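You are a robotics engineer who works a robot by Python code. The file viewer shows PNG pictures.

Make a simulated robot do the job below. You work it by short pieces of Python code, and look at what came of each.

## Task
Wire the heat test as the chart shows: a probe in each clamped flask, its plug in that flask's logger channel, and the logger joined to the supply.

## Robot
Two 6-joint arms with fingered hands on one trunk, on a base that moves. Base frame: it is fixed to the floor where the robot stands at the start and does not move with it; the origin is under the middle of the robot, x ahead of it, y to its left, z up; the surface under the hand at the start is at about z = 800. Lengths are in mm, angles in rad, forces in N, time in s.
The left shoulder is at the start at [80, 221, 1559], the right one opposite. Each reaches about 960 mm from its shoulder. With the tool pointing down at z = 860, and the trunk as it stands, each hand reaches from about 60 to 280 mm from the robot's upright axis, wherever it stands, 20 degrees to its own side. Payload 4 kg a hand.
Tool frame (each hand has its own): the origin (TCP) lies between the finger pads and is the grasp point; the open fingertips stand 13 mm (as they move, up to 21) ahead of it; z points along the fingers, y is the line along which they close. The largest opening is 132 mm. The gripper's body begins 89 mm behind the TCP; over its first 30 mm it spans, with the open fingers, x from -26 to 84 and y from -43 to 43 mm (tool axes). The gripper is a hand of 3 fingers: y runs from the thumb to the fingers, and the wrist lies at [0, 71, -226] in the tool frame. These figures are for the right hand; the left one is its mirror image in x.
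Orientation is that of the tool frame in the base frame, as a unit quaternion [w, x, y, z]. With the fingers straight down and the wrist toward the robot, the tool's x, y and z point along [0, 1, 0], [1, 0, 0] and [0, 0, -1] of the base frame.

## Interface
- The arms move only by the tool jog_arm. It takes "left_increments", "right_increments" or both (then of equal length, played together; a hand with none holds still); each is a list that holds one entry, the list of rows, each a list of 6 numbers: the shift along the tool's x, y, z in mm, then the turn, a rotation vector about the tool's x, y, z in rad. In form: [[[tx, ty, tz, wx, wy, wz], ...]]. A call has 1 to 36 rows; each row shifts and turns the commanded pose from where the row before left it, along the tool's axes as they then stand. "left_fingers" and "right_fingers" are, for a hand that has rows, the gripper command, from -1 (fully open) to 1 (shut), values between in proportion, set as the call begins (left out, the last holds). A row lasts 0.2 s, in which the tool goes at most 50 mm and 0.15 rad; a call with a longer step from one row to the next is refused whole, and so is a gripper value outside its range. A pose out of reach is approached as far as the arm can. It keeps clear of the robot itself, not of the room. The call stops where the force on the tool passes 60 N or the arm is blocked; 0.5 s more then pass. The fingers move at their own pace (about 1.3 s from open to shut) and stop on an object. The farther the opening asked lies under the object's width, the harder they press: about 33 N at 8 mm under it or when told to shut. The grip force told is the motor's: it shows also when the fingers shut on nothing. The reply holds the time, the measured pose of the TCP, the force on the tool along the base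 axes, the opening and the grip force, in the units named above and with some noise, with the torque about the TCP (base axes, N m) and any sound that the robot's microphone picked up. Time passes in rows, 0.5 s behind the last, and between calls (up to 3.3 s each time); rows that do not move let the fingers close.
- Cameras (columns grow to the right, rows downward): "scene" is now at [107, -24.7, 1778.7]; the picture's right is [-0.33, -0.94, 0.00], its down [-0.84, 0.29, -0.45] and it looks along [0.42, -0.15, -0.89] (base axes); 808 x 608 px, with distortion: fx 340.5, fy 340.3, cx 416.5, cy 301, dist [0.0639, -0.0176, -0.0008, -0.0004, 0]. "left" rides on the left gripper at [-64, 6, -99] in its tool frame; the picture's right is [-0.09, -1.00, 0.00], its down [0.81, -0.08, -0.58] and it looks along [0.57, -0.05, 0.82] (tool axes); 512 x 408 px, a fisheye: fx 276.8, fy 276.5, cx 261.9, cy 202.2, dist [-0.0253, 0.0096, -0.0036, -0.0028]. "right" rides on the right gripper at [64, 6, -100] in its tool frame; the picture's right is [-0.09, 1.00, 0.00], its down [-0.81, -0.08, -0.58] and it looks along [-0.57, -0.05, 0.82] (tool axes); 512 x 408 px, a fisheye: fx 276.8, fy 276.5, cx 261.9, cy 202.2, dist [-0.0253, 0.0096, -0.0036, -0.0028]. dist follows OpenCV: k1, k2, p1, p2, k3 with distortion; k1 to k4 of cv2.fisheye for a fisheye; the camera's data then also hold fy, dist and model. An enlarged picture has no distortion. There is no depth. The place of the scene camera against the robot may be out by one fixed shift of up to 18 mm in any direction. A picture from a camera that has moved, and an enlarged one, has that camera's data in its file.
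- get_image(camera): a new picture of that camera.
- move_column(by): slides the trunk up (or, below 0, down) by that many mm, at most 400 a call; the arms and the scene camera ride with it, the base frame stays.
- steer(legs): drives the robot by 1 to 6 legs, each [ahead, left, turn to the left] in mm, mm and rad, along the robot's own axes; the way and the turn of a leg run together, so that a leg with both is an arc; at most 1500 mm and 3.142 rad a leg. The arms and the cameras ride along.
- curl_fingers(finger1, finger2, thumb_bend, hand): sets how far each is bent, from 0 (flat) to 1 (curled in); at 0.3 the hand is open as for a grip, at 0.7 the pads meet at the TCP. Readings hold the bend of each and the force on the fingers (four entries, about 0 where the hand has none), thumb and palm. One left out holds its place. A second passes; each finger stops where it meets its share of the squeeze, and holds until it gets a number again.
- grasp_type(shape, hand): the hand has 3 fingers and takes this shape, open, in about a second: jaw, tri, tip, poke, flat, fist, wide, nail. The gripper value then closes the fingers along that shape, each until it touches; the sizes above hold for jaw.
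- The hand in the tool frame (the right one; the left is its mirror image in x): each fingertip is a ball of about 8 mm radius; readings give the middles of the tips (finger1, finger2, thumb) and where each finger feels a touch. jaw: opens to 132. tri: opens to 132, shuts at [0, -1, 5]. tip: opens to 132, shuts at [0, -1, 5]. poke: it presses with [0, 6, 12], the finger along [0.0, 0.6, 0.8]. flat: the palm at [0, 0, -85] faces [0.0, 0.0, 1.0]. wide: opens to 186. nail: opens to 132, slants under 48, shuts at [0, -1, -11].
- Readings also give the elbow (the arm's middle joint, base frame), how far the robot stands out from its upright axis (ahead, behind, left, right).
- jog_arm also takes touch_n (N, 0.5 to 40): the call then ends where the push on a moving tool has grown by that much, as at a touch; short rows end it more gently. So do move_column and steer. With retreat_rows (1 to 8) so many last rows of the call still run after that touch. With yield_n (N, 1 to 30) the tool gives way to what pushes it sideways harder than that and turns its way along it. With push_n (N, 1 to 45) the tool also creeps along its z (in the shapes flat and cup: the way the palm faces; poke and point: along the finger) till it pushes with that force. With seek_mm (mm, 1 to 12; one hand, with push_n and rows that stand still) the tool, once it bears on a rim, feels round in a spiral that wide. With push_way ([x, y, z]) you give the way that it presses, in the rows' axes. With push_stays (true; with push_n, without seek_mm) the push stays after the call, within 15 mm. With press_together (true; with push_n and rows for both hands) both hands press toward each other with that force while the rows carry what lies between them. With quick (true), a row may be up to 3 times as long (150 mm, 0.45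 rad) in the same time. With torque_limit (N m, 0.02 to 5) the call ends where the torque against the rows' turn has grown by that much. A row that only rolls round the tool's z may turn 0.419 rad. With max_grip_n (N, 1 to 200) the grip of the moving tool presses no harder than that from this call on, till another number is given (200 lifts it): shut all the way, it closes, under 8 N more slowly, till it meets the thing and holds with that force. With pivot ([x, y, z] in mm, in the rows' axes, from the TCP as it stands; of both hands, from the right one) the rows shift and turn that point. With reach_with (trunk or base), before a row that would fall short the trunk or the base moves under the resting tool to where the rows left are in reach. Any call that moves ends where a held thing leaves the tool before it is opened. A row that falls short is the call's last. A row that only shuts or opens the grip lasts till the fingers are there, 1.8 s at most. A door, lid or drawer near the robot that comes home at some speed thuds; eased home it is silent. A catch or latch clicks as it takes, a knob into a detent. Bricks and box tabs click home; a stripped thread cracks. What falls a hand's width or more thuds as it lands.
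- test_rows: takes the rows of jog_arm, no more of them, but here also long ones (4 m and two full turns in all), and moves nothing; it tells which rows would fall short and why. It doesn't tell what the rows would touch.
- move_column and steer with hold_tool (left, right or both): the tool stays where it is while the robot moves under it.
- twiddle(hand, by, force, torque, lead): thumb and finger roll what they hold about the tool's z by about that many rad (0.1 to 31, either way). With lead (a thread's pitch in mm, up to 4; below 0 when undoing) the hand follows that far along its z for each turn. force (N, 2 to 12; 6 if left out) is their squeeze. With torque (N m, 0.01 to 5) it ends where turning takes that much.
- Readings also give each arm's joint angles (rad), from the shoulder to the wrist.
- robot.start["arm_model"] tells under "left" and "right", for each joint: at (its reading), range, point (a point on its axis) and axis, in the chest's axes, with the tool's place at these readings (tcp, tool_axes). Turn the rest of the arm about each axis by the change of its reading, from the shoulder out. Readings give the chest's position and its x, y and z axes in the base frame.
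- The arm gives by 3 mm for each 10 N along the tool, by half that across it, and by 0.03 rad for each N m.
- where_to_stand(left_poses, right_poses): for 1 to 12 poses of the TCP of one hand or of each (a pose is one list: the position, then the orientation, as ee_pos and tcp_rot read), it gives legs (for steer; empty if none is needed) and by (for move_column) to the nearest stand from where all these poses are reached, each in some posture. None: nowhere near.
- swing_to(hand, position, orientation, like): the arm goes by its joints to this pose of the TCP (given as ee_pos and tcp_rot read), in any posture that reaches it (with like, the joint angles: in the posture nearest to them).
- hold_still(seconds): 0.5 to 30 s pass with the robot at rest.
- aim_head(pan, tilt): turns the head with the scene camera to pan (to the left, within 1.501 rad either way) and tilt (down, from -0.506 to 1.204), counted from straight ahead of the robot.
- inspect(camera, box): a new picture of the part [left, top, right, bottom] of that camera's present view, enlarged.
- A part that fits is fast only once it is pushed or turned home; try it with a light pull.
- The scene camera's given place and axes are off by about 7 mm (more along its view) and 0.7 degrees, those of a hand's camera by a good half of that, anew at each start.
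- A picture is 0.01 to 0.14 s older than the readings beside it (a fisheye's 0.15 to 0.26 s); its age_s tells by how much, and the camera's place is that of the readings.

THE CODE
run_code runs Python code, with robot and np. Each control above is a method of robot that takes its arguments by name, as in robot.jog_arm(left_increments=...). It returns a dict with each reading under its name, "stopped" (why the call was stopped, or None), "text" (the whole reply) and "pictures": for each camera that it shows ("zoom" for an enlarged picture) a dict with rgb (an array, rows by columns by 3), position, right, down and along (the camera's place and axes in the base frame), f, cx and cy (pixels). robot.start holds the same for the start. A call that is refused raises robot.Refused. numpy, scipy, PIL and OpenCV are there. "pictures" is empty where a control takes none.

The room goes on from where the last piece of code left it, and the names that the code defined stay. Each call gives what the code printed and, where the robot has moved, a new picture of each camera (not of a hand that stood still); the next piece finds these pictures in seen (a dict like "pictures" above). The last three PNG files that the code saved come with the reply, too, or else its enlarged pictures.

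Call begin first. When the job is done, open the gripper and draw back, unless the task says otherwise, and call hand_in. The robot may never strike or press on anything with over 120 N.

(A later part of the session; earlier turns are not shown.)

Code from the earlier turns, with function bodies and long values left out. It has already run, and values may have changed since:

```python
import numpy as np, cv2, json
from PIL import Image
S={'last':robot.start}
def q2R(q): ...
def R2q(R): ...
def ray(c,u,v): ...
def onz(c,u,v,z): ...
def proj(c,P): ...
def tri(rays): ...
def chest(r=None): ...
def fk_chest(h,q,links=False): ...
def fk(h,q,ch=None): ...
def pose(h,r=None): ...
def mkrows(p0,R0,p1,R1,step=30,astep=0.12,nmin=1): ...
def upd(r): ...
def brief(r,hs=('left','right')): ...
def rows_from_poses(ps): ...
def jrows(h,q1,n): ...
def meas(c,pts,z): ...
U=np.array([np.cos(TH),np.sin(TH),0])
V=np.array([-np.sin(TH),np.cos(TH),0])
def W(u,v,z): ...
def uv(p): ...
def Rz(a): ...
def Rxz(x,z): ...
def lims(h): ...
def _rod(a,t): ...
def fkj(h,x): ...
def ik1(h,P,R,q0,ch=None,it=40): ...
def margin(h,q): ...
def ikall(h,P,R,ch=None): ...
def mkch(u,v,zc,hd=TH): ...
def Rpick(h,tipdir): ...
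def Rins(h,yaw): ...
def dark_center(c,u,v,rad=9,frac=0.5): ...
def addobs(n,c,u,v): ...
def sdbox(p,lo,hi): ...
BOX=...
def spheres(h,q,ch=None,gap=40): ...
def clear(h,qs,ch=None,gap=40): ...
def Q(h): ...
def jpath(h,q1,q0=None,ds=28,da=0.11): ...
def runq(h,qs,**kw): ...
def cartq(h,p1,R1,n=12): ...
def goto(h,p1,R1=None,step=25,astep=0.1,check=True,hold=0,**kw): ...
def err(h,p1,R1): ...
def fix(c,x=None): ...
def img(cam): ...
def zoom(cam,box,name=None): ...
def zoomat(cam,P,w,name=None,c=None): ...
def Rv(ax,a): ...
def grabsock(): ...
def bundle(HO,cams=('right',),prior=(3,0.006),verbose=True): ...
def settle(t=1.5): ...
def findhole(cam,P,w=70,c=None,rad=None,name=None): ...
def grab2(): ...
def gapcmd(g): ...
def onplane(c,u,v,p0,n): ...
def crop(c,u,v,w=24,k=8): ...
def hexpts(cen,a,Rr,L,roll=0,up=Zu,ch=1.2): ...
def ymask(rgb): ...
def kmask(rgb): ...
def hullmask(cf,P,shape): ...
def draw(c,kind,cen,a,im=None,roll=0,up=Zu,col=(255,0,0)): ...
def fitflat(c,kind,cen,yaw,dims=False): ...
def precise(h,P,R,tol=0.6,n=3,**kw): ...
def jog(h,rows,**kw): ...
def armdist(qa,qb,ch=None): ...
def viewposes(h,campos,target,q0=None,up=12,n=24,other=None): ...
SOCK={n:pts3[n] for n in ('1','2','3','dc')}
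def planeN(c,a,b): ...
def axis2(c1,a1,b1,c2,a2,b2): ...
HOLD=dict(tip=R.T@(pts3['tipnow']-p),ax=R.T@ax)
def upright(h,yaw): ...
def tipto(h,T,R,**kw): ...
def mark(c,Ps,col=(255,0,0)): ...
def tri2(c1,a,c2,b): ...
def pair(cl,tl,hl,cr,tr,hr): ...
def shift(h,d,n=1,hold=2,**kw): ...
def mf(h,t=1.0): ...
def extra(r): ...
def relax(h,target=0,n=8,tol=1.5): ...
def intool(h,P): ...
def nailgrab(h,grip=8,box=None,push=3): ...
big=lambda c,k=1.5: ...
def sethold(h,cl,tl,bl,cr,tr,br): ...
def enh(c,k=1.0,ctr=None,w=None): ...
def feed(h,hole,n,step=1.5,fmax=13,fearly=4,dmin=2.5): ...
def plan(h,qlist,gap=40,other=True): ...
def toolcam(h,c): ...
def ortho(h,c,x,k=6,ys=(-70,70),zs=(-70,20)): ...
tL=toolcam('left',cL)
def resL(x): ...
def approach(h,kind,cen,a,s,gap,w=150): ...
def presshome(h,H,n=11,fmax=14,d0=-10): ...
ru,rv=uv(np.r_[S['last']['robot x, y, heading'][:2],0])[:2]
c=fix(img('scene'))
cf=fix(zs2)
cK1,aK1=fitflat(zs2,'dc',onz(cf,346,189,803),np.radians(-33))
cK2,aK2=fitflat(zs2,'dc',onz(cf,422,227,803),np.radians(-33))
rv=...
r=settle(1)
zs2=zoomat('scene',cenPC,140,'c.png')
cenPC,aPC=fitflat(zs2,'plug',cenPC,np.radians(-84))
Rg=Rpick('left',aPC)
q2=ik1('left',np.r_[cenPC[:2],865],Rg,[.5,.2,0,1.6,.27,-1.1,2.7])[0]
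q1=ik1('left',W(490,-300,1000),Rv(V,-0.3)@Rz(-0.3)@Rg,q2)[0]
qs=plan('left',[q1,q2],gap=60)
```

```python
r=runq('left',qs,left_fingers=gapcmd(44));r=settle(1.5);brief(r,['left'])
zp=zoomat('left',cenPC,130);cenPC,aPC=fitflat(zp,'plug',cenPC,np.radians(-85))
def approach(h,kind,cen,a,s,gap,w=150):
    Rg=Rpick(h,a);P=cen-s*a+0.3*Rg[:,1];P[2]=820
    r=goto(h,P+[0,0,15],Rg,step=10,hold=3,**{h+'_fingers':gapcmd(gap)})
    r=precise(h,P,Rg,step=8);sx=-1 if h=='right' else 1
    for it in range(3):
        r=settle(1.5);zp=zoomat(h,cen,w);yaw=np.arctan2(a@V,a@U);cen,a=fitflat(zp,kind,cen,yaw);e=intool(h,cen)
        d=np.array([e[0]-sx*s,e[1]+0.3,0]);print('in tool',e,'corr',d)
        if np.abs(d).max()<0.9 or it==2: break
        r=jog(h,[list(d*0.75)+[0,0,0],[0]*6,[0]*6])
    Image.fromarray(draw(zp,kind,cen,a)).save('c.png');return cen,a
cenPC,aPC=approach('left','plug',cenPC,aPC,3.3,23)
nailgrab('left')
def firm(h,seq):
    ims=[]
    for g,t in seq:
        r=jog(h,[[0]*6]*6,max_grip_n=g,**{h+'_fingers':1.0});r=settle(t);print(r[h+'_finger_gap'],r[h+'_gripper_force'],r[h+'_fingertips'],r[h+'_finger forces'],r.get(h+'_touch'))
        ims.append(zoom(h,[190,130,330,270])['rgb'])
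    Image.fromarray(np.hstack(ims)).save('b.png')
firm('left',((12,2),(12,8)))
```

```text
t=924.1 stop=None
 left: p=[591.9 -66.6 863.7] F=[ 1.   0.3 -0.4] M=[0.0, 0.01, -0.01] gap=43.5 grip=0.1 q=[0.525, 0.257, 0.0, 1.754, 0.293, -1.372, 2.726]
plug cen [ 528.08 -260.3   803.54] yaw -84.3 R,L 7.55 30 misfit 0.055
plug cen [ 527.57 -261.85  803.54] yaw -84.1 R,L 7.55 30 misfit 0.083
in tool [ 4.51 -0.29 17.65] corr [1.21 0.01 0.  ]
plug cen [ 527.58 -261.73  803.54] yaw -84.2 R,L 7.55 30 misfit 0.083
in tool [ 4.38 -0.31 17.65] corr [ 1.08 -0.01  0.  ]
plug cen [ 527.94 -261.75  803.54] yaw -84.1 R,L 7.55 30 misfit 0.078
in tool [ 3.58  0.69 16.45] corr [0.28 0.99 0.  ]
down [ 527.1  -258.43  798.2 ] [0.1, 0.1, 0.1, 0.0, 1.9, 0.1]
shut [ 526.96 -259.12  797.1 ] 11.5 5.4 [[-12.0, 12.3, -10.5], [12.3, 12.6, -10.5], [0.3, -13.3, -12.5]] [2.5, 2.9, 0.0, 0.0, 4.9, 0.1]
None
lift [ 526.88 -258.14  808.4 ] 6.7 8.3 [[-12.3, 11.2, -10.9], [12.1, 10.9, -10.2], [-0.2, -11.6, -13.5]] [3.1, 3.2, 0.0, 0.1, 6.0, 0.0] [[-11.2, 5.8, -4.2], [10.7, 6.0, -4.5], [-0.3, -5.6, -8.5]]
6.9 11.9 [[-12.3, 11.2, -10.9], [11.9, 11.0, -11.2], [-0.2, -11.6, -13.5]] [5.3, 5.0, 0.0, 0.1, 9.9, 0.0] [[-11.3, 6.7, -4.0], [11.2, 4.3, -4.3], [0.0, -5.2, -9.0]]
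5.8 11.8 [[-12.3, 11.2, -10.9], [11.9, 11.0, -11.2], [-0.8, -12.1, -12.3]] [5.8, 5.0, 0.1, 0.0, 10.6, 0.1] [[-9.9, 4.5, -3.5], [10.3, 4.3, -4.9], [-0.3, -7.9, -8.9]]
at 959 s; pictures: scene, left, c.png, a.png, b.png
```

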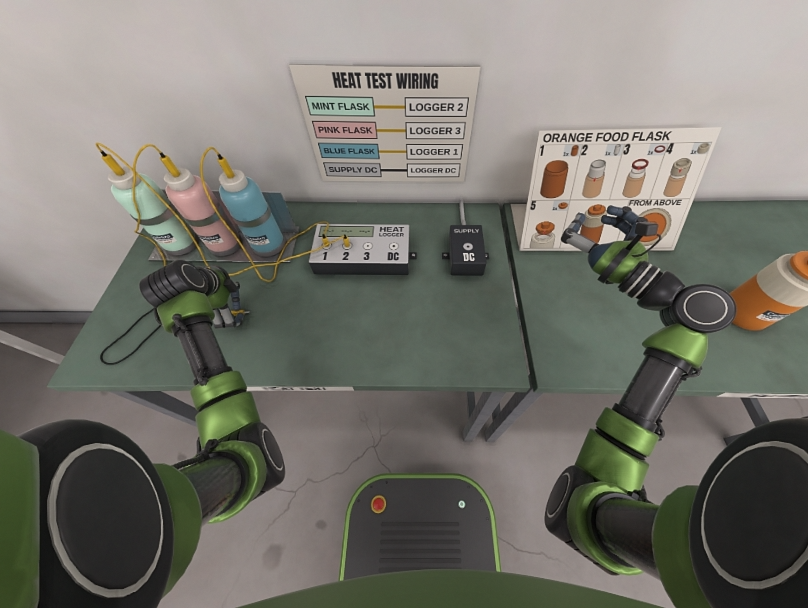

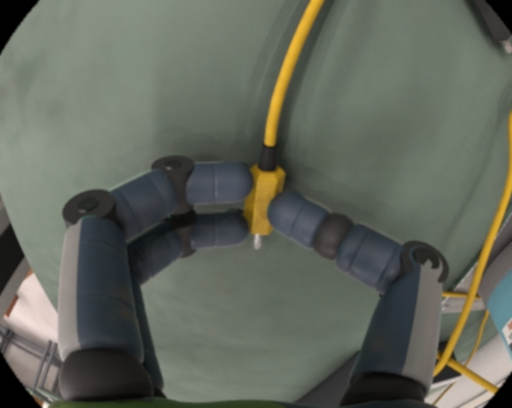

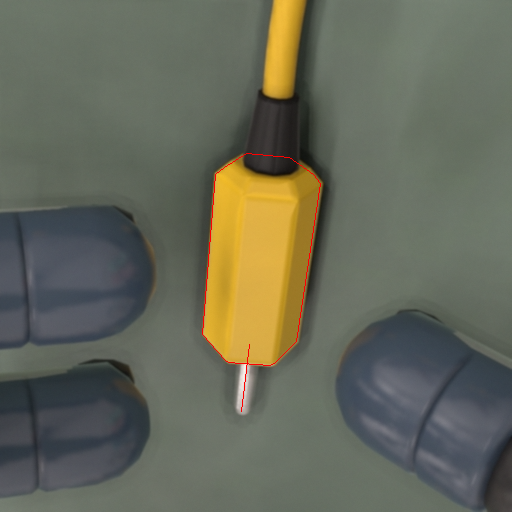

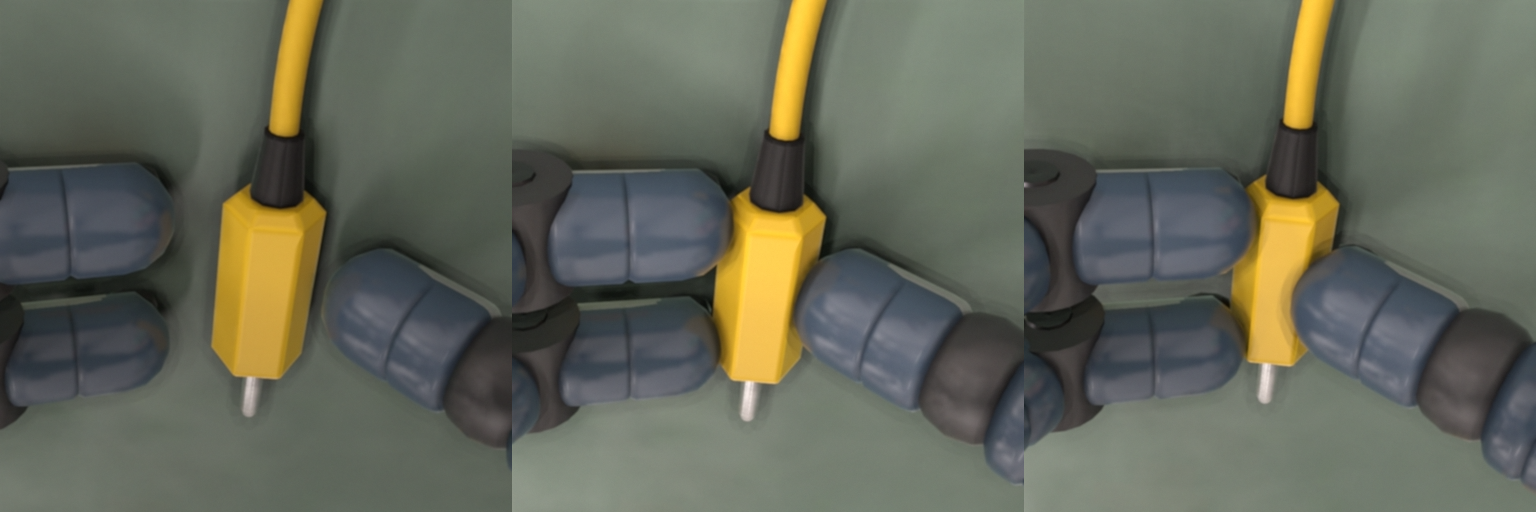

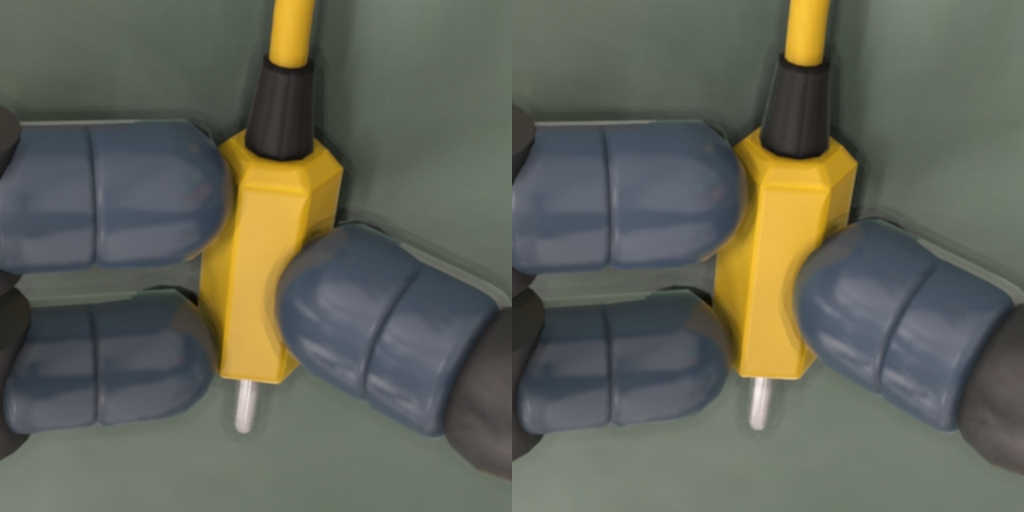

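```python
r=shift('left',W(-15,0,80),7,hold=0)
p,R=pose('left');r=goto('left',W(490,-300,1000),Rv(V,-0.4)@Rz(-0.6)@R,step=14,astep=0.06);print(r['left_finger_gap'])
YW=0.2
q1=ik1('left',W(620,-520,1030),Rins('left',YW),[-0.2,0,0,1.9,1.2,-.5,.5])[0];print(Q('left'),q1)
qs=plan('left',[q1],gap=8);print([(uv(fk('left',q)[0]).round(),uv(fk('left',q)[1][:,0])) for q in qs[::4]])
for o in viewposes('right',W(660,-860,1010),SOCK['3']+[0,0,30],up=16): print(o)
print(Q('right'))
```

```text
6.5
[ 0.69  0.14  0.    2.23  0.87 -1.61  2.27] [-0.   -0.15  0.    2.04  1.03 -0.59  0.62]
15 rows; clear {'leadA': (17, 'f2', 9)} arms 314 margin 0.34
[(array([ 485., -300., 1002.]), array([-0.44, -0.88, -0.19])), (array([ 557., -351., 1002.]), array([-0.52, -0.68, -0.52])), (array([ 610., -416., 1013.]), array([-0.39, -0.43, -0.81])), (array([ 626., -487., 1026.]), array([-0.14, -0.15, -0.98]))]
(-180, array([-0.07,  0.44,  0.  ,  1.62,  0.5 , -1.09, -2.65]), 0.35, 80, array([ 682., -745.,  990.]))
(-165, array([-0.07,  0.53,  0.  ,  1.52,  0.41, -1.24, -2.43]), 0.57, 80, array([ 689., -747.,  989.]))
(-150, array([-0.06,  0.61,  0.  ,  1.39,  0.38, -1.37, -2.25]), 0.63, 71, array([ 695., -749.,  986.]))
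(-135, array([-0.05,  0.7 ,  0.  ,  1.24,  0.37, -1.49, -2.09]), 0.52, 47, array([ 700., -752.,  982.]))
(-120, array([-0.03,  0.78,  0.  ,  1.06,  0.39, -1.58, -1.94]), 0.43, 22, array([ 704., -755.,  977.]))
(-105, array([-0.01,  0.87,  0.  ,  0.84,  0.43, -1.65, -1.81]), 0.36, 0, array([ 706., -758.,  971.]))
(-90, array([ 0.01,  0.99,  0.  ,  0.56,  0.48, -1.67, -1.7 ]), 0.34, -15, array([ 707., -761.,  964.]))
(45, array([ 0.1 ,  0.52,  0.  ,  0.91,  1.8 , -1.84,  0.52]), 0.16, 14, array([ 658., -760.,  947.]))
(60, array([ 0.09,  0.41,  0.  ,  1.11,  1.88, -1.65,  0.82]), 0.36, 7, array([ 655., -756.,  952.]))
(75, array([ 0.07,  0.32,  0.  ,  1.29,  1.9 , -1.43,  1.09]), 0.58, 9, array([ 652., -753.,  958.]))
(90, array([ 0.05,  0.26,  0.  ,  1.43,  1.85, -1.21,  1.37]), 0.8, 22, array([ 652., -750.,  965.]))
(105, array([ 0.02,  0.23,  0.  ,  1.55,  1.72, -1.01,  1.69]), 1.0, 41, array([ 654., -748.,  971.]))
(120, array([-0.  ,  0.22,  0.  ,  1.64,  1.49, -0.86,  2.08]), 0.92, 55, array([ 657., -746.,  977.]))
(135, array([-0.03,  0.25,  0.  ,  1.69,  1.18, -0.79,  2.54]), 0.46, 73, array([ 662., -744.,  983.]))
[ 0.58  0.    0.    2.08  1.47 -1.4   0.52]
at 963 s; pictures: scene, left
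```

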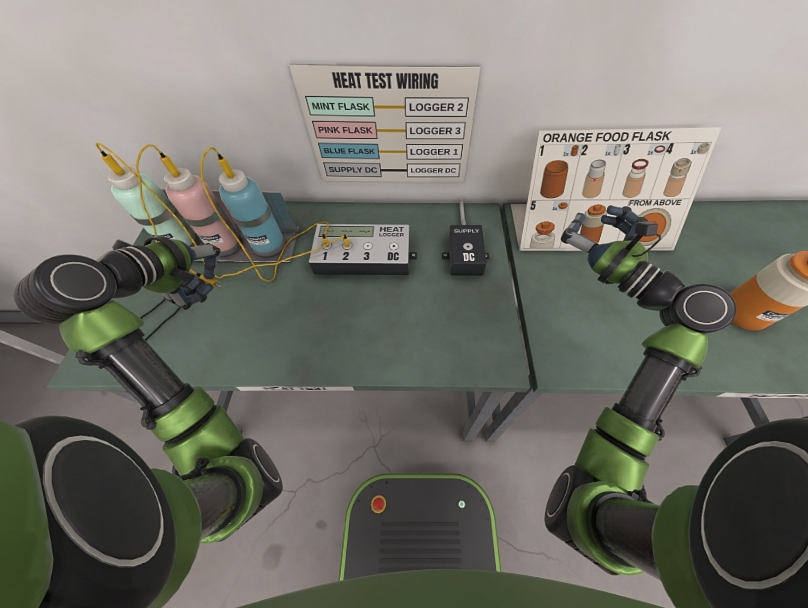

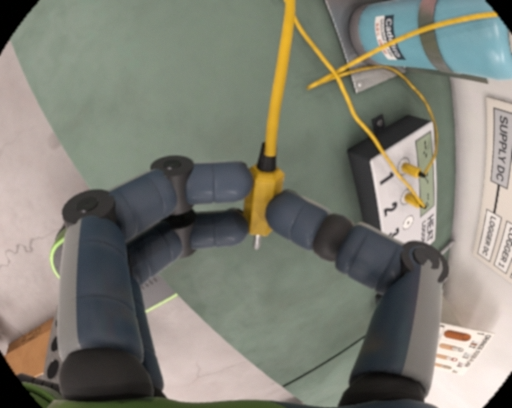

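```python
BOX['stand']=([745,-1420,797],[950,-1000,1080])
r=runq('left',qs);print(r['left_finger_gap'])
vs=viewposes('right',W(725,-850,1030),SOCK['3']+[0,0,40],up=16);o=[v for v in vs if v[0]==120][0];print(o)
qs=plan('right',[ik1('right',W(590,-880,1090),Rins('right',0.4),Q('right'))[0],o[1]],gap=130)
cl=clear('right',qs,gap=130)
if min([v[0] for v in cl.values()]+[99])>25:
    r=runq('right',qs,right_fingers=-1)
    r=goto('left',SOCK['3']+W(0,0,110),Rins('left',YW),step=12);r=settle(2);brief(r)
    p,R=pose('left');zr=zoomat('right',p+R@[5,0,-5],70);zl=zoomat('left',p+R@[3,0,-5],140)
    Image.fromarray(np.hstack([zr['rgb'],zl['rgb']])).save('a.png')
```

```text
6.5
(120, array([ 0.03,  0.46,  0.  ,  1.35,  1.54, -1.11,  2.02]), 0.89, 58, array([ 697., -741.,  992.]))
24 rows; clear {'supply': (57, 'k1', 22)} arms 128 margin 0.49
t=976.9 stop=None
 left: p=[ 863.2 -305.   962.9] F=[-0.5 -0.1  0. ] M=[-0.01, 0.02, -0.02] gap=6.5 grip=12.0 q=[-0.134, 0.077, 0.0, 1.62, 1.262, -0.389, 0.339]
 right: p=[ 904.6 -464.1  991.1] F=[-0.9  0.  -0.2] M=[-0.01, -0.01, 0.03] gap=131.3 grip=0.1 q=[0.024, 0.457, 0.0, 1.368, 1.543, -1.108, 2.023]
at 977 s; pictures: scene, right, left, a.png
```

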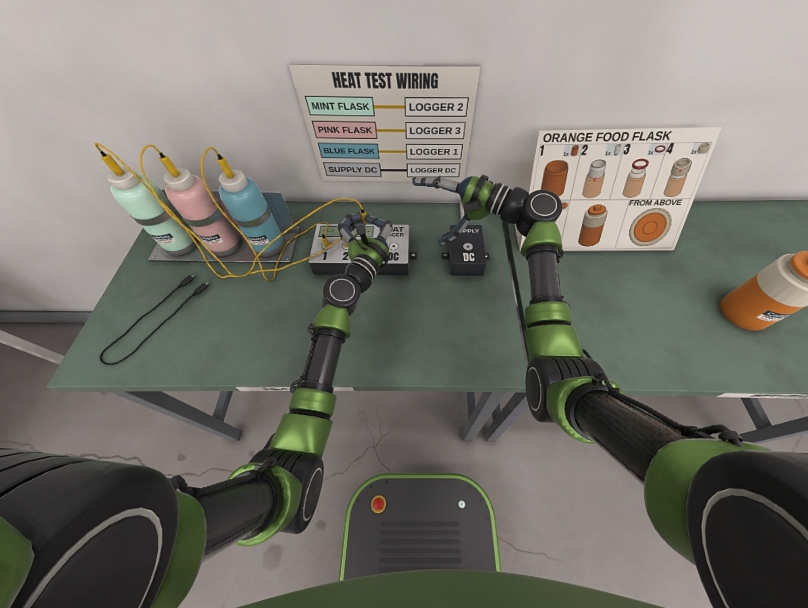

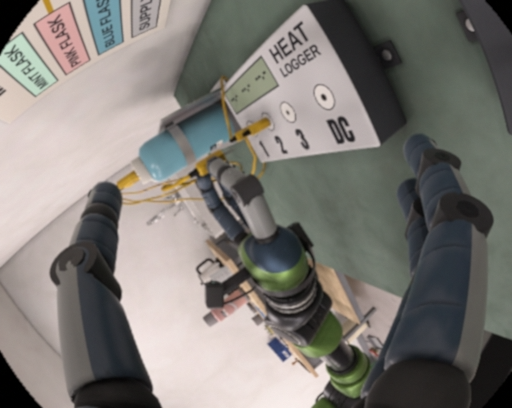

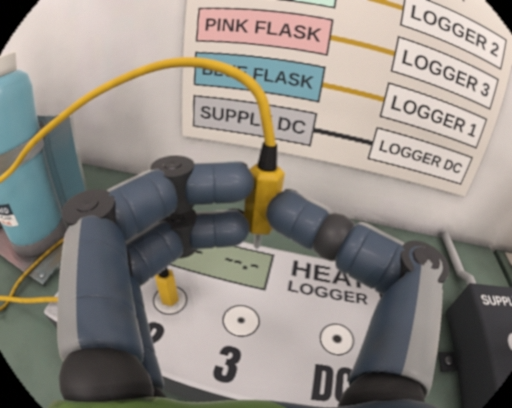

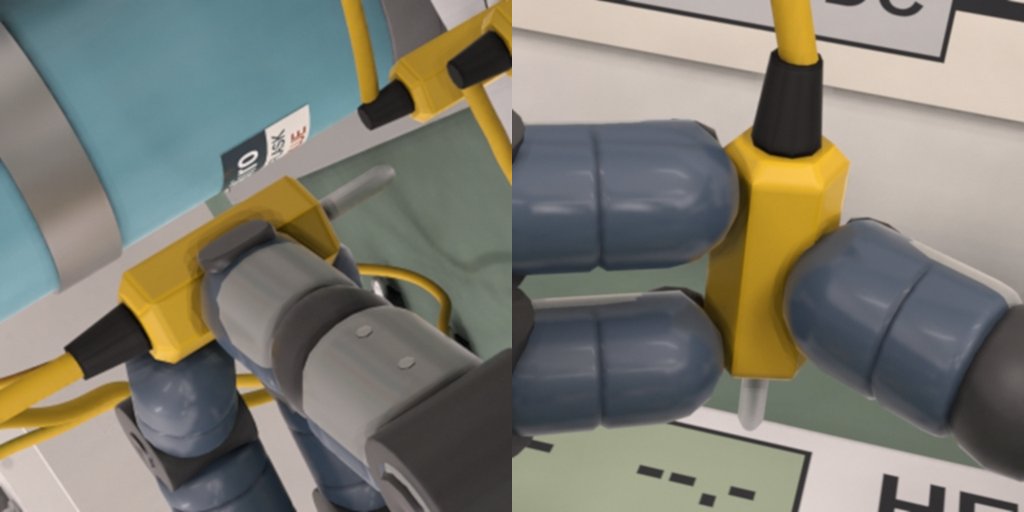

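```python
sethold('left',zr,(396,171),(74,364),zl,(238,430),(284,57))
z1,u1,v1,_=findhole('right',SOCK['3'],w=60);z2,u2,v2,_=findhole('left',SOCK['3'],w=80);Hs,e=tri2(z1,(u1,v1),z2,(u2,v2));print(uv(Hs),e)
Ri=upright('left',YW);print(uv(Ri[:,2]),uv(Ri[:,1]))
r=goto('left',Hs+[0,0,35]-Ri@HOLD['tip'],Ri,step=8)
r=goto('left',Hs+[0,0,12]-Ri@HOLD['tip'],Ri,step=4,touch_n=3)
r=tipto('left',Hs+[0,0,7],Ri,step=6);r=settle(2);brief(r,['left'])
p,R=pose('left');T=p+R@HOLD['tip'];print(uv(T-Hs))
zr=zoomat('right',Hs+[0,0,10],50);zl=zoomat('left',Hs+[0,0,10],80)
Image.fromarray(np.hstack([mark(zr,[T,Hs]),mark(zl,[T,Hs])])).save('a.png')
```

```text
tip [30.45 -0.08 -4.29] [1.6 1.6] back [-23.93  -0.14  -3.62] [1.5 1.5] ax [100.    -0.26  -0.34] len 54.3885544078666
[ 713.72 -569.33  853.1 ] [1.5575355011137264, 1.5575355011136223]
[0.98 0.2  0.  ] [-0.2   0.98  0.  ]
t=984.3 stop=None
 left: p=[ 866.6 -299.1  890.3] F=[ 0.8 -0.8 -1. ] M=[0.02, 0.01, -0.03] gap=6.6 grip=11.7 q=[-0.122, 0.108, 0.0, 1.363, 1.82, -0.394, -0.274]
[ 1.06 -0.3   6.74]
at 984 s; pictures: scene, left, a.png
```

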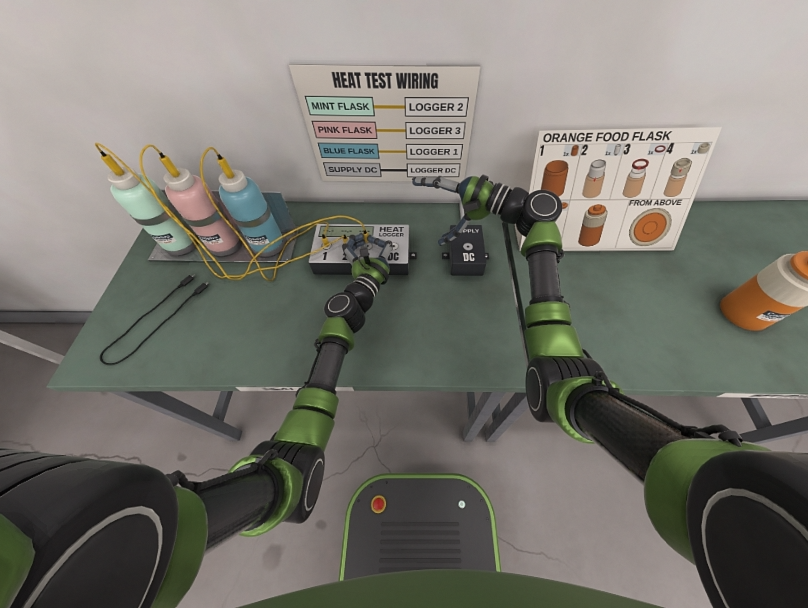

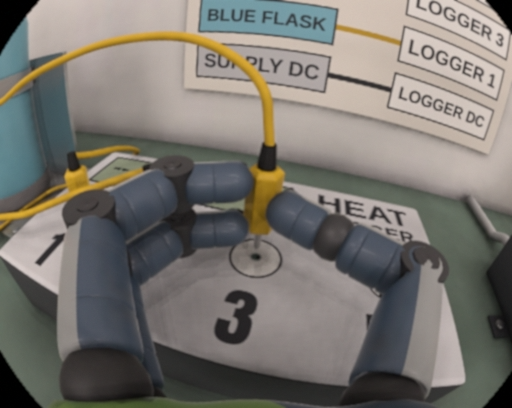

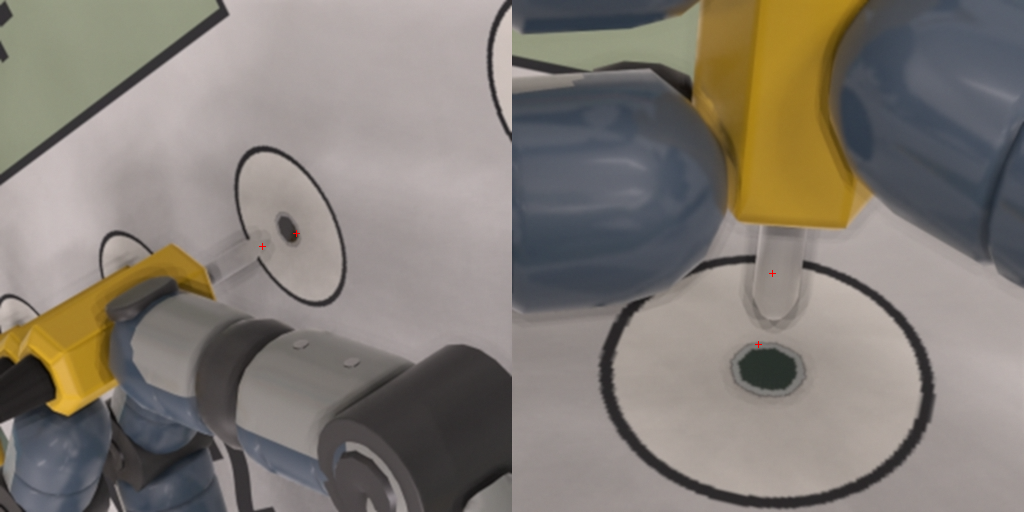

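```python
print(toolcam('left',zl)['position'],tL['position'])
Image.fromarray(enh(zr,4,(255,245))).save('b.png')
T,H2_=pair(zr,(268,236),np.array(dark_center(zr,288,229,rad=16))+.5,zl,(263,321),np.array(dark_center(zl,256,369,rad=40))+.5)
H=p+R@HOLD['tip']-(T-H2_)
r=shift('left',H2_-T+[0,0,2.8],3);r=settle(1.5);p,R=pose('left');print(uv(p+R@HOLD['tip']-H))
zr=zoomat('right',Hs+[0,0,5],30);zl=zoomat('left',Hs+[0,0,3],70)
Image.fromarray(np.hstack([enh(zr,2,proj(fix(zr),Hs+[0,0,5])[0]),zl['rgb']])).save('a.png')
```

```text
[ -61.42    7.52 -102.58] [-66.59   5.23 -99.  ]
tip [ 714.82 -569.75  856.82] [1.5 1.5] hole [ 713.83 -569.7   852.79] [1.8 1.8] tip-hole [ 0.99 -0.05  4.03]
[-0.13  0.97  2.13]
at 987 s; pictures: scene, b.png, a.png
```

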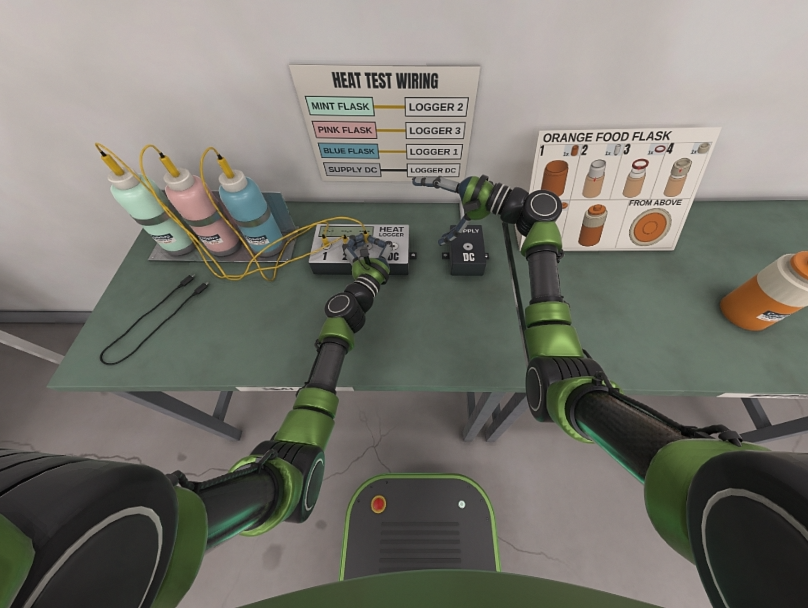

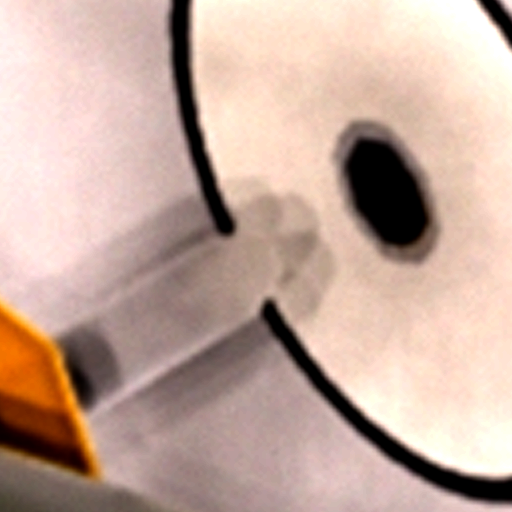

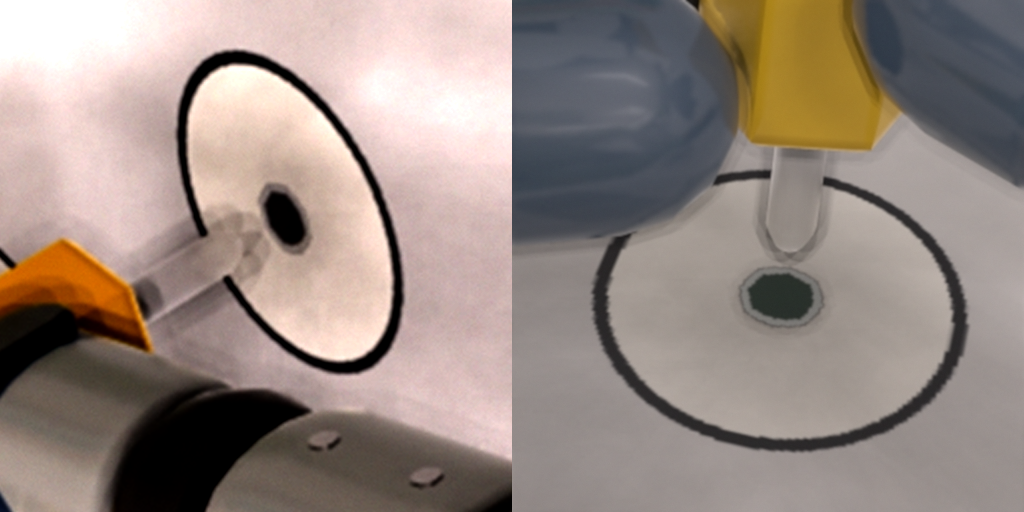

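```python
H=H+W(0,0.8,-1.5)
feed('left',H,17,fmax=11.5)
r=S['last'];print(r['left_touch'],uv(pose('left')[0]-H))
zr=zoomat('right',Hs+[0,0,15],80);zl=zoomat('left',Hs+[0,0,10],130)
Image.fromarray(np.hstack([zr['rgb'],zl['rgb']])).save('a.png')
```

```text
tip [-0.89  0.12  2.83] F [0.08 0.15 0.33] gap 6.5 [5.6, 5.2, 0.1, 0.1, 10.5, 0.0] []
tip [ 0.78 -0.25  1.13] F [ 0.27 -0.03 -0.23] gap 6.5 [5.5, 5.2, 0.1, 0.0, 10.5, 0.1] []
tip [ 0.31 -2.2   1.03] F [ 0.18  0.53 -0.43] gap 6.5 [5.7, 5.1, 0.0, 0.0, 10.5, 0.0] []
tip [-1.62 -0.15 -0.77] F [-0.1   0.31 -0.38] gap 6.5 [5.6, 5.2, 0.1, 0.0, 10.5, 0.1] []
tip [ 0.64 -1.26 -0.97] F [-0.1   0.34 -0.36] gap 6.5 [5.6, 5.2, 0.1, 0.0, 10.4, 0.0] []
tip [-0.67 -1.65 -3.77] F [-0.41  0.86  1.38] gap 6.5 [5.8, 5.7, 0.0, 0.1, 10.1, 0.0] []
tip [ 0.36 -0.84 -3.97] F [-0.08  1.09  2.49] gap 6.5 [5.9, 5.5, 0.1, 0.1, 9.9, 0.0] []
tip [ 0.22 -0.24 -5.57] F [-0.22  0.95  3.74] gap 6.5 [6.0, 5.5, 0.1, 0.1, 10.0, 0.0] []
tip [-0.27 -1.29 -7.37] F [-0.16  0.19  1.97] gap 6.1 [5.5, 5.2, 0.0, 0.0, 9.7, 0.0] []
tip [-0.65 -0.7  -8.17] F [-0.26  0.91  3.97] gap 6.1 [5.6, 5.8, 0.1, 0.1, 9.6, 0.0] []
tip [-0.97  0.37 -9.58] F [-1.15 -0.18  5.61] gap 6.1 [5.6, 6.5, 0.1, 0.0, 10.3, 0.0] []
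tip [-0.9   0.22 -9.96] F [-1.11  0.86  7.41] gap 6.1 [5.6, 8.0, 0.0, 0.0, 9.9, 0.1] []
tip [ -0.08  -0.09 -10.17] F [-1.55  1.76 10.28] gap 6.1 [5.6, 9.7, 0.0, 0.0, 9.7, 0.1] []
tip [  0.88  -1.31 -10.37] F [-0.99  2.18 12.51] gap 6.1 [5.3, 11.7, 0.1, 0.0, 9.6, 0.1] []
[[-11.7, 4.4, -3.9], [12.7, 6.1, -5.2], [-0.2, -5.8, -8.5]] [ 5.12 -0.78 20.09]
at 1004 s; pictures: scene, left, a.png
```

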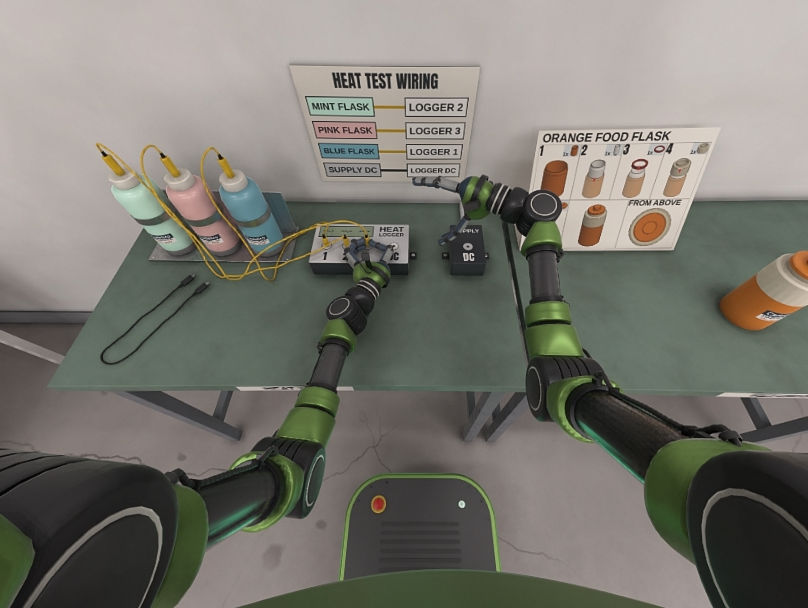

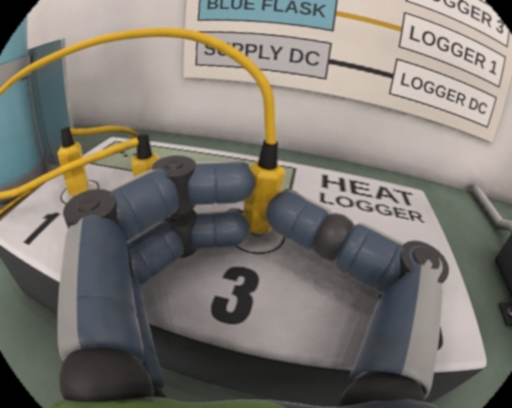

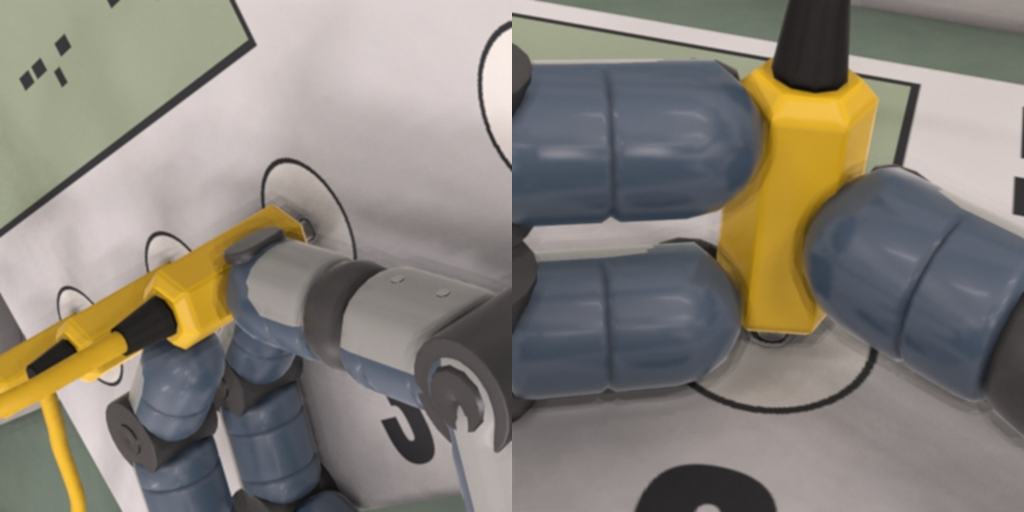

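```python
relax('left',0)
r=jog('left',[[0]*6]*5,left_fingers=gapcmd(21));r=settle(.6);p0=pose('left')[0];print(uv(p0-H),r['left_finger forces'])
r=precise('left',H+Ri@[-28.3,0,6.8],Ri,step=3);r=settle(1);print(uv(pose('left')[0]-H),r['left_finger forces'])
zr=zoomat('right',Hs+[0,0,15],80);zl=zoomat('left',Hs+[0,0,15],150)
Image.fromarray(np.hstack([zr['rgb'],zl['rgb']])).save('a.png')
```

```text
relax F [-0.22  0.79  0.87] [ 718.35 -569.04  875.7 ]
[ 3.43  0.13 21.49] [0.0, 1.4, 0.1, 0.0, 0.0, 0.1]
[ 6.82  0.43 27.19] [0.0, 0.0, 0.0, 0.0, 0.0, 0.0]
at 1014 s; pictures: scene, left, a.png
```

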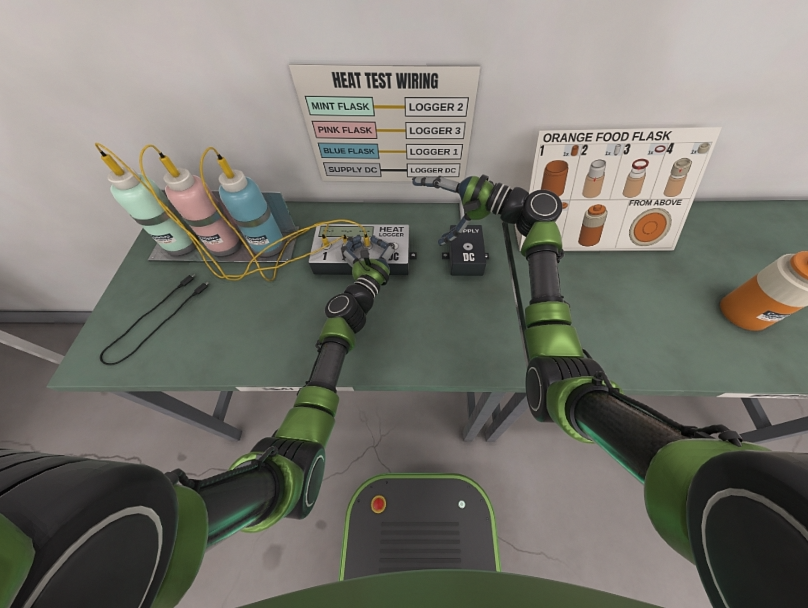

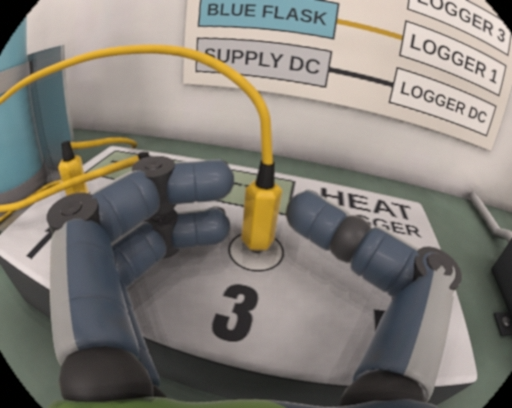

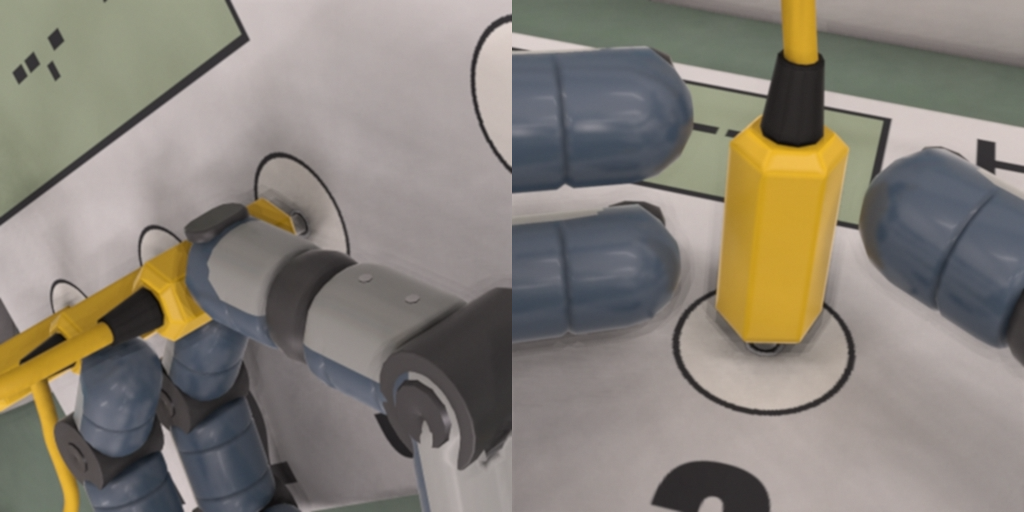

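```python
import inspect as _i
print(H, Hs, pose('left'))
r=settle(1.0)
print(S['last']['text'] if 'text' in S['last'] else S['last'].keys())
```

```text
[ 861.71 -300.76  854.31] [ 861.82 -301.31  853.1 ] (array([ 868. , -298.1,  881.5]), array([[ 0.  , -0.51,  0.86],
       [ 0.  ,  0.86,  0.51],
       [-1.  ,  0.  ,  0.01]]))
time_s: 1015.1
left_ee_pos: [868.1, -298.1, 881.5]
left_tcp_rot: [0.684, -0.186, 0.68, 0.188]
left_ft_force: [0.2, -0.6, -1.6]
left_mean force: [-0.08, -0.29, 0.03]
left_moment: [0.01, 0.04, 0.01]
left_finger_gap: 20.7
left_gripper_force: 0.0
left_shape: nail
left_bend: [0.7, 0.69, 0.48]
left_finger forces: [0.0, 0.1, 0.0, 0.0, 0.1, 0.1]
left_fingertips: [[-11.5, 17.9, -11.5], [11.6, 19.7, -11.5], [-0.4, -20.4, -11.8]]
left_joint angles: [-0.12, 0.12, 0.0, 1.321, 1.89, -0.405, -0.351]
left_elbow: [310.4, -425.5, 961.4]
right_ee_pos: [904.1, -464.9, 990.4]
right_tcp_rot: [-0.465, 0.877, -0.101, -0.066]
right_ft_force: [0.2, -0.5, 0.6]
right_mean force: [0.01, -0.12, 0.09]
right_moment: [-0.03, 0.01, -0.01]
right_finger_gap: 131.3
right_gripper_force: 0.1
right_shape: nail
right_bend: [0.3, 0.3, 0.28]
right_finger forces: [0.0, 0.1, 0.1, 0.0, 0.1, 0.0]
right_fingertips: [[11.8, 74.4, 5.1], [-12.7, 73.7, 5.3], [-0.3, -74.9, 4.4]]
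right_joint angles: [0.024, 0.457, 0.0, 1.368, 1.543, -1.11, 2.023]
right_elbow: [567.4, -794.2, 1011.5]
trunk travel left (down, up): [-584.0, 256.0]
robot x, y, heading: [227.4, -682.5, 0.344]
stands out: [758.0, 290.0, 300.0, 294.0]
chest position: [230.2, -676.7, 1331.6]
chest axes: [[0.9426, 0.334, -0.0028], [-0.334, 0.9426, 0.0001], [0.0027, 0.0008, 1.0]]
head pan, tilt: [0.0, 1.0]
at 1015 s; pictures: scene
```

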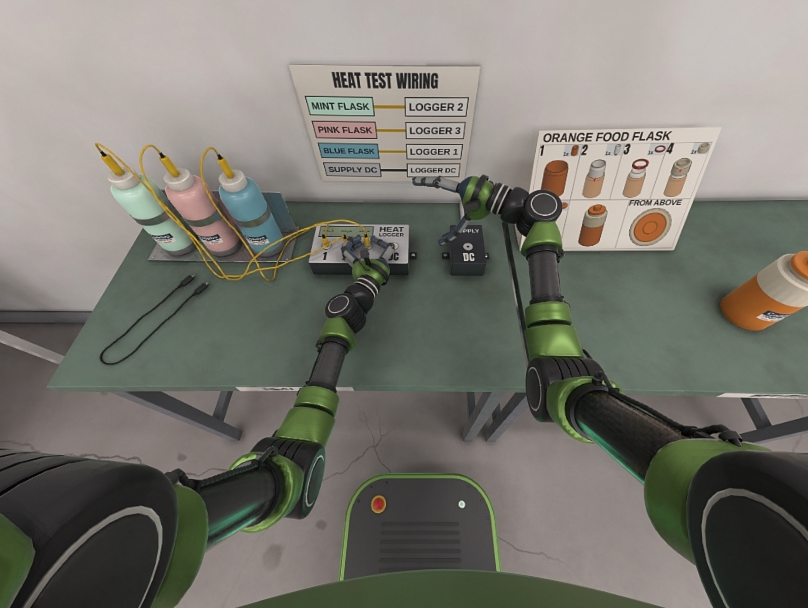

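```python
r=jog('left',[[0,-1.2,0,0,0,0],[0]*6]);r=settle(1.5)
print(uv(pose('left')[0]-H))
presshome('left',H)
```

```text
[ 7.69 -0.72 27.59]
[-0.32  0.36  0.47] 6.8 [[-12.2, 11.6, -10.0], [12.3, 12.2, -11.5], [-0.5, -11.0, -13.0]] [6.6, 5.8, 0.1, 0.1, 11.2, 0.1]
tip [ -0.07   0.   -10.11] F [-0.49  0.54  2.84] gap 6.2 [7.3, 5.8, 0.0, 0.1, 12.0, 0.0] []
tip [ -0.52   0.91 -10.7 ] F [-1.16 -0.46  4.14] gap 6.1 [7.7, 5.9, 0.1, 0.0, 12.8, 0.0] []
tip [ -0.58   0.55 -11.01] F [-1.88  0.48  6.44] gap 5.4 [8.4, 6.2, 0.0, 0.0, 12.5, 0.0] []
tip [ -0.83   0.43 -11.11] F [-2.16  0.96  7.91] gap 5.4 [8.5, 7.0, 0.0, 0.0, 12.5, 0.0] []
tip [ -0.8    0.27 -11.41] F [-2.2   1.19  8.3 ] gap 5.4 [8.5, 7.5, 0.1, 0.0, 12.5, 0.0] []
tip [ -0.46  -0.02 -12.21] F [-2.86  0.22 10.4 ] gap 5.5 [10.0, 7.1, 0.0, 0.1, 14.6, 0.0] []
tip [ -0.31  -0.22 -14.01] F [-2.53 -0.45  8.25] gap 5.5 [9.6, 6.8, 0.0, 0.0, 14.7, 0.0] ['heard: snap']
tip [ -0.26   0.55 -17.31] F [-2.43  0.52  8.18] gap 5.5 [9.9, 7.4, 0.0, 0.0, 14.5, 0.0] []
tip [ -0.16   0.58 -17.81] F [-4.44  0.26 10.41] gap 5.5 [10.0, 7.8, 0.1, 0.0, 14.2, 0.0] []
tip [ -0.22   0.43 -16.21] F [-5.9   0.46 13.13] gap 5.5 [10.1, 8.6, 0.0, 0.0, 14.1, 0.0] []
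tip [ -0.13   0.4  -16.31] F [-6.04  1.21 15.07] gap 5.5 [10.2, 9.3, 0.1, 0.0, 14.1, 0.0] []
[ 7.12 -0.21 21.39]
at 1034 s; pictures: scene, left, a.png
```

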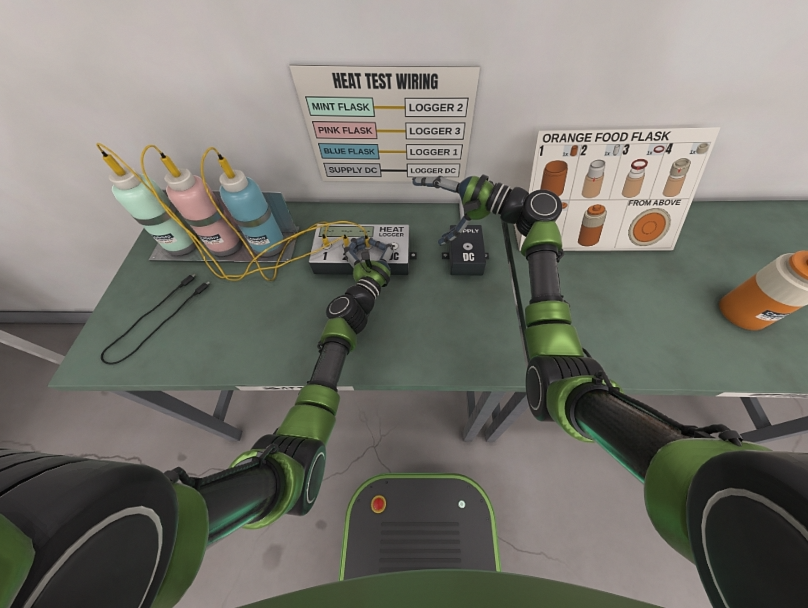

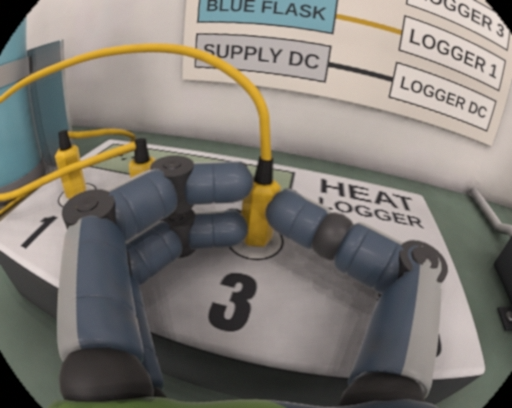

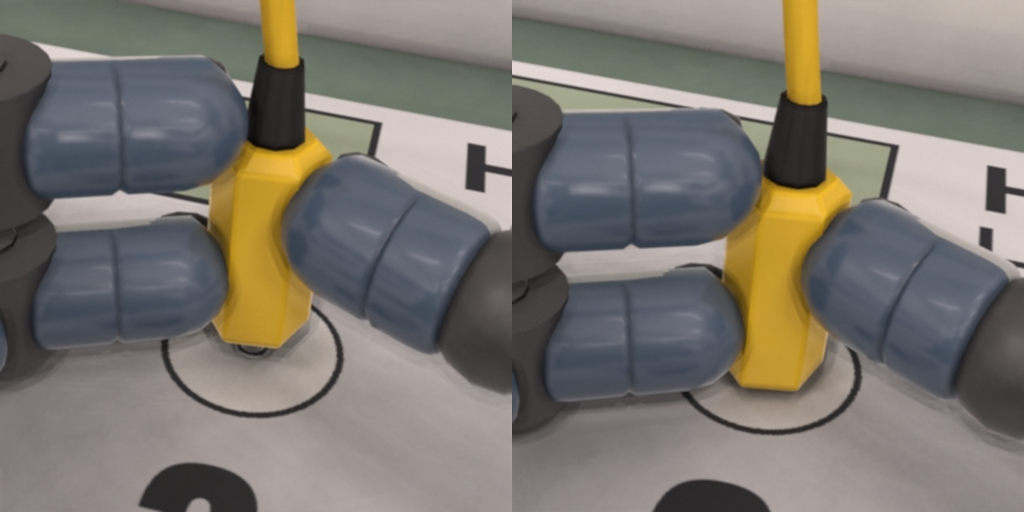

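```python
F=relax('left',0)
F=relax('left',-3,n=5,tol=1.0)
z1=zoomat('left',H+[0,0,15],150)
F=relax('left',0)
r=jog('left',[[0]*6]*6,left_fingers=gapcmd(23));r=settle(1.0);print(r['left_finger_gap'],extra(r))
z2=zoomat('left',H+[0,0,15],150)
r=jog('left',[[0,0,-6,0,0,0]]*8,touch_n=5);print(r['stopped'],extra(r));r=settle(1.0)
print(uv(pose('left')[0]))
Image.fromarray(np.hstack([z1['rgb'],z2['rgb']])).save('a.png')
```

```text
relax F [-3.16  0.59  1.27] [ 720.56 -569.07  876.  ]
relax F [-1.79 -0.07  0.39] [ 719.53 -568.71  879.5 ]
relax F [-2.68 -1.16  0.21] [ 719.56 -568.61  879.5 ]
22.8 []
None []
[ 673.97 -578.07  880.1 ]
at 1051 s; pictures: scene, left, a.png
```

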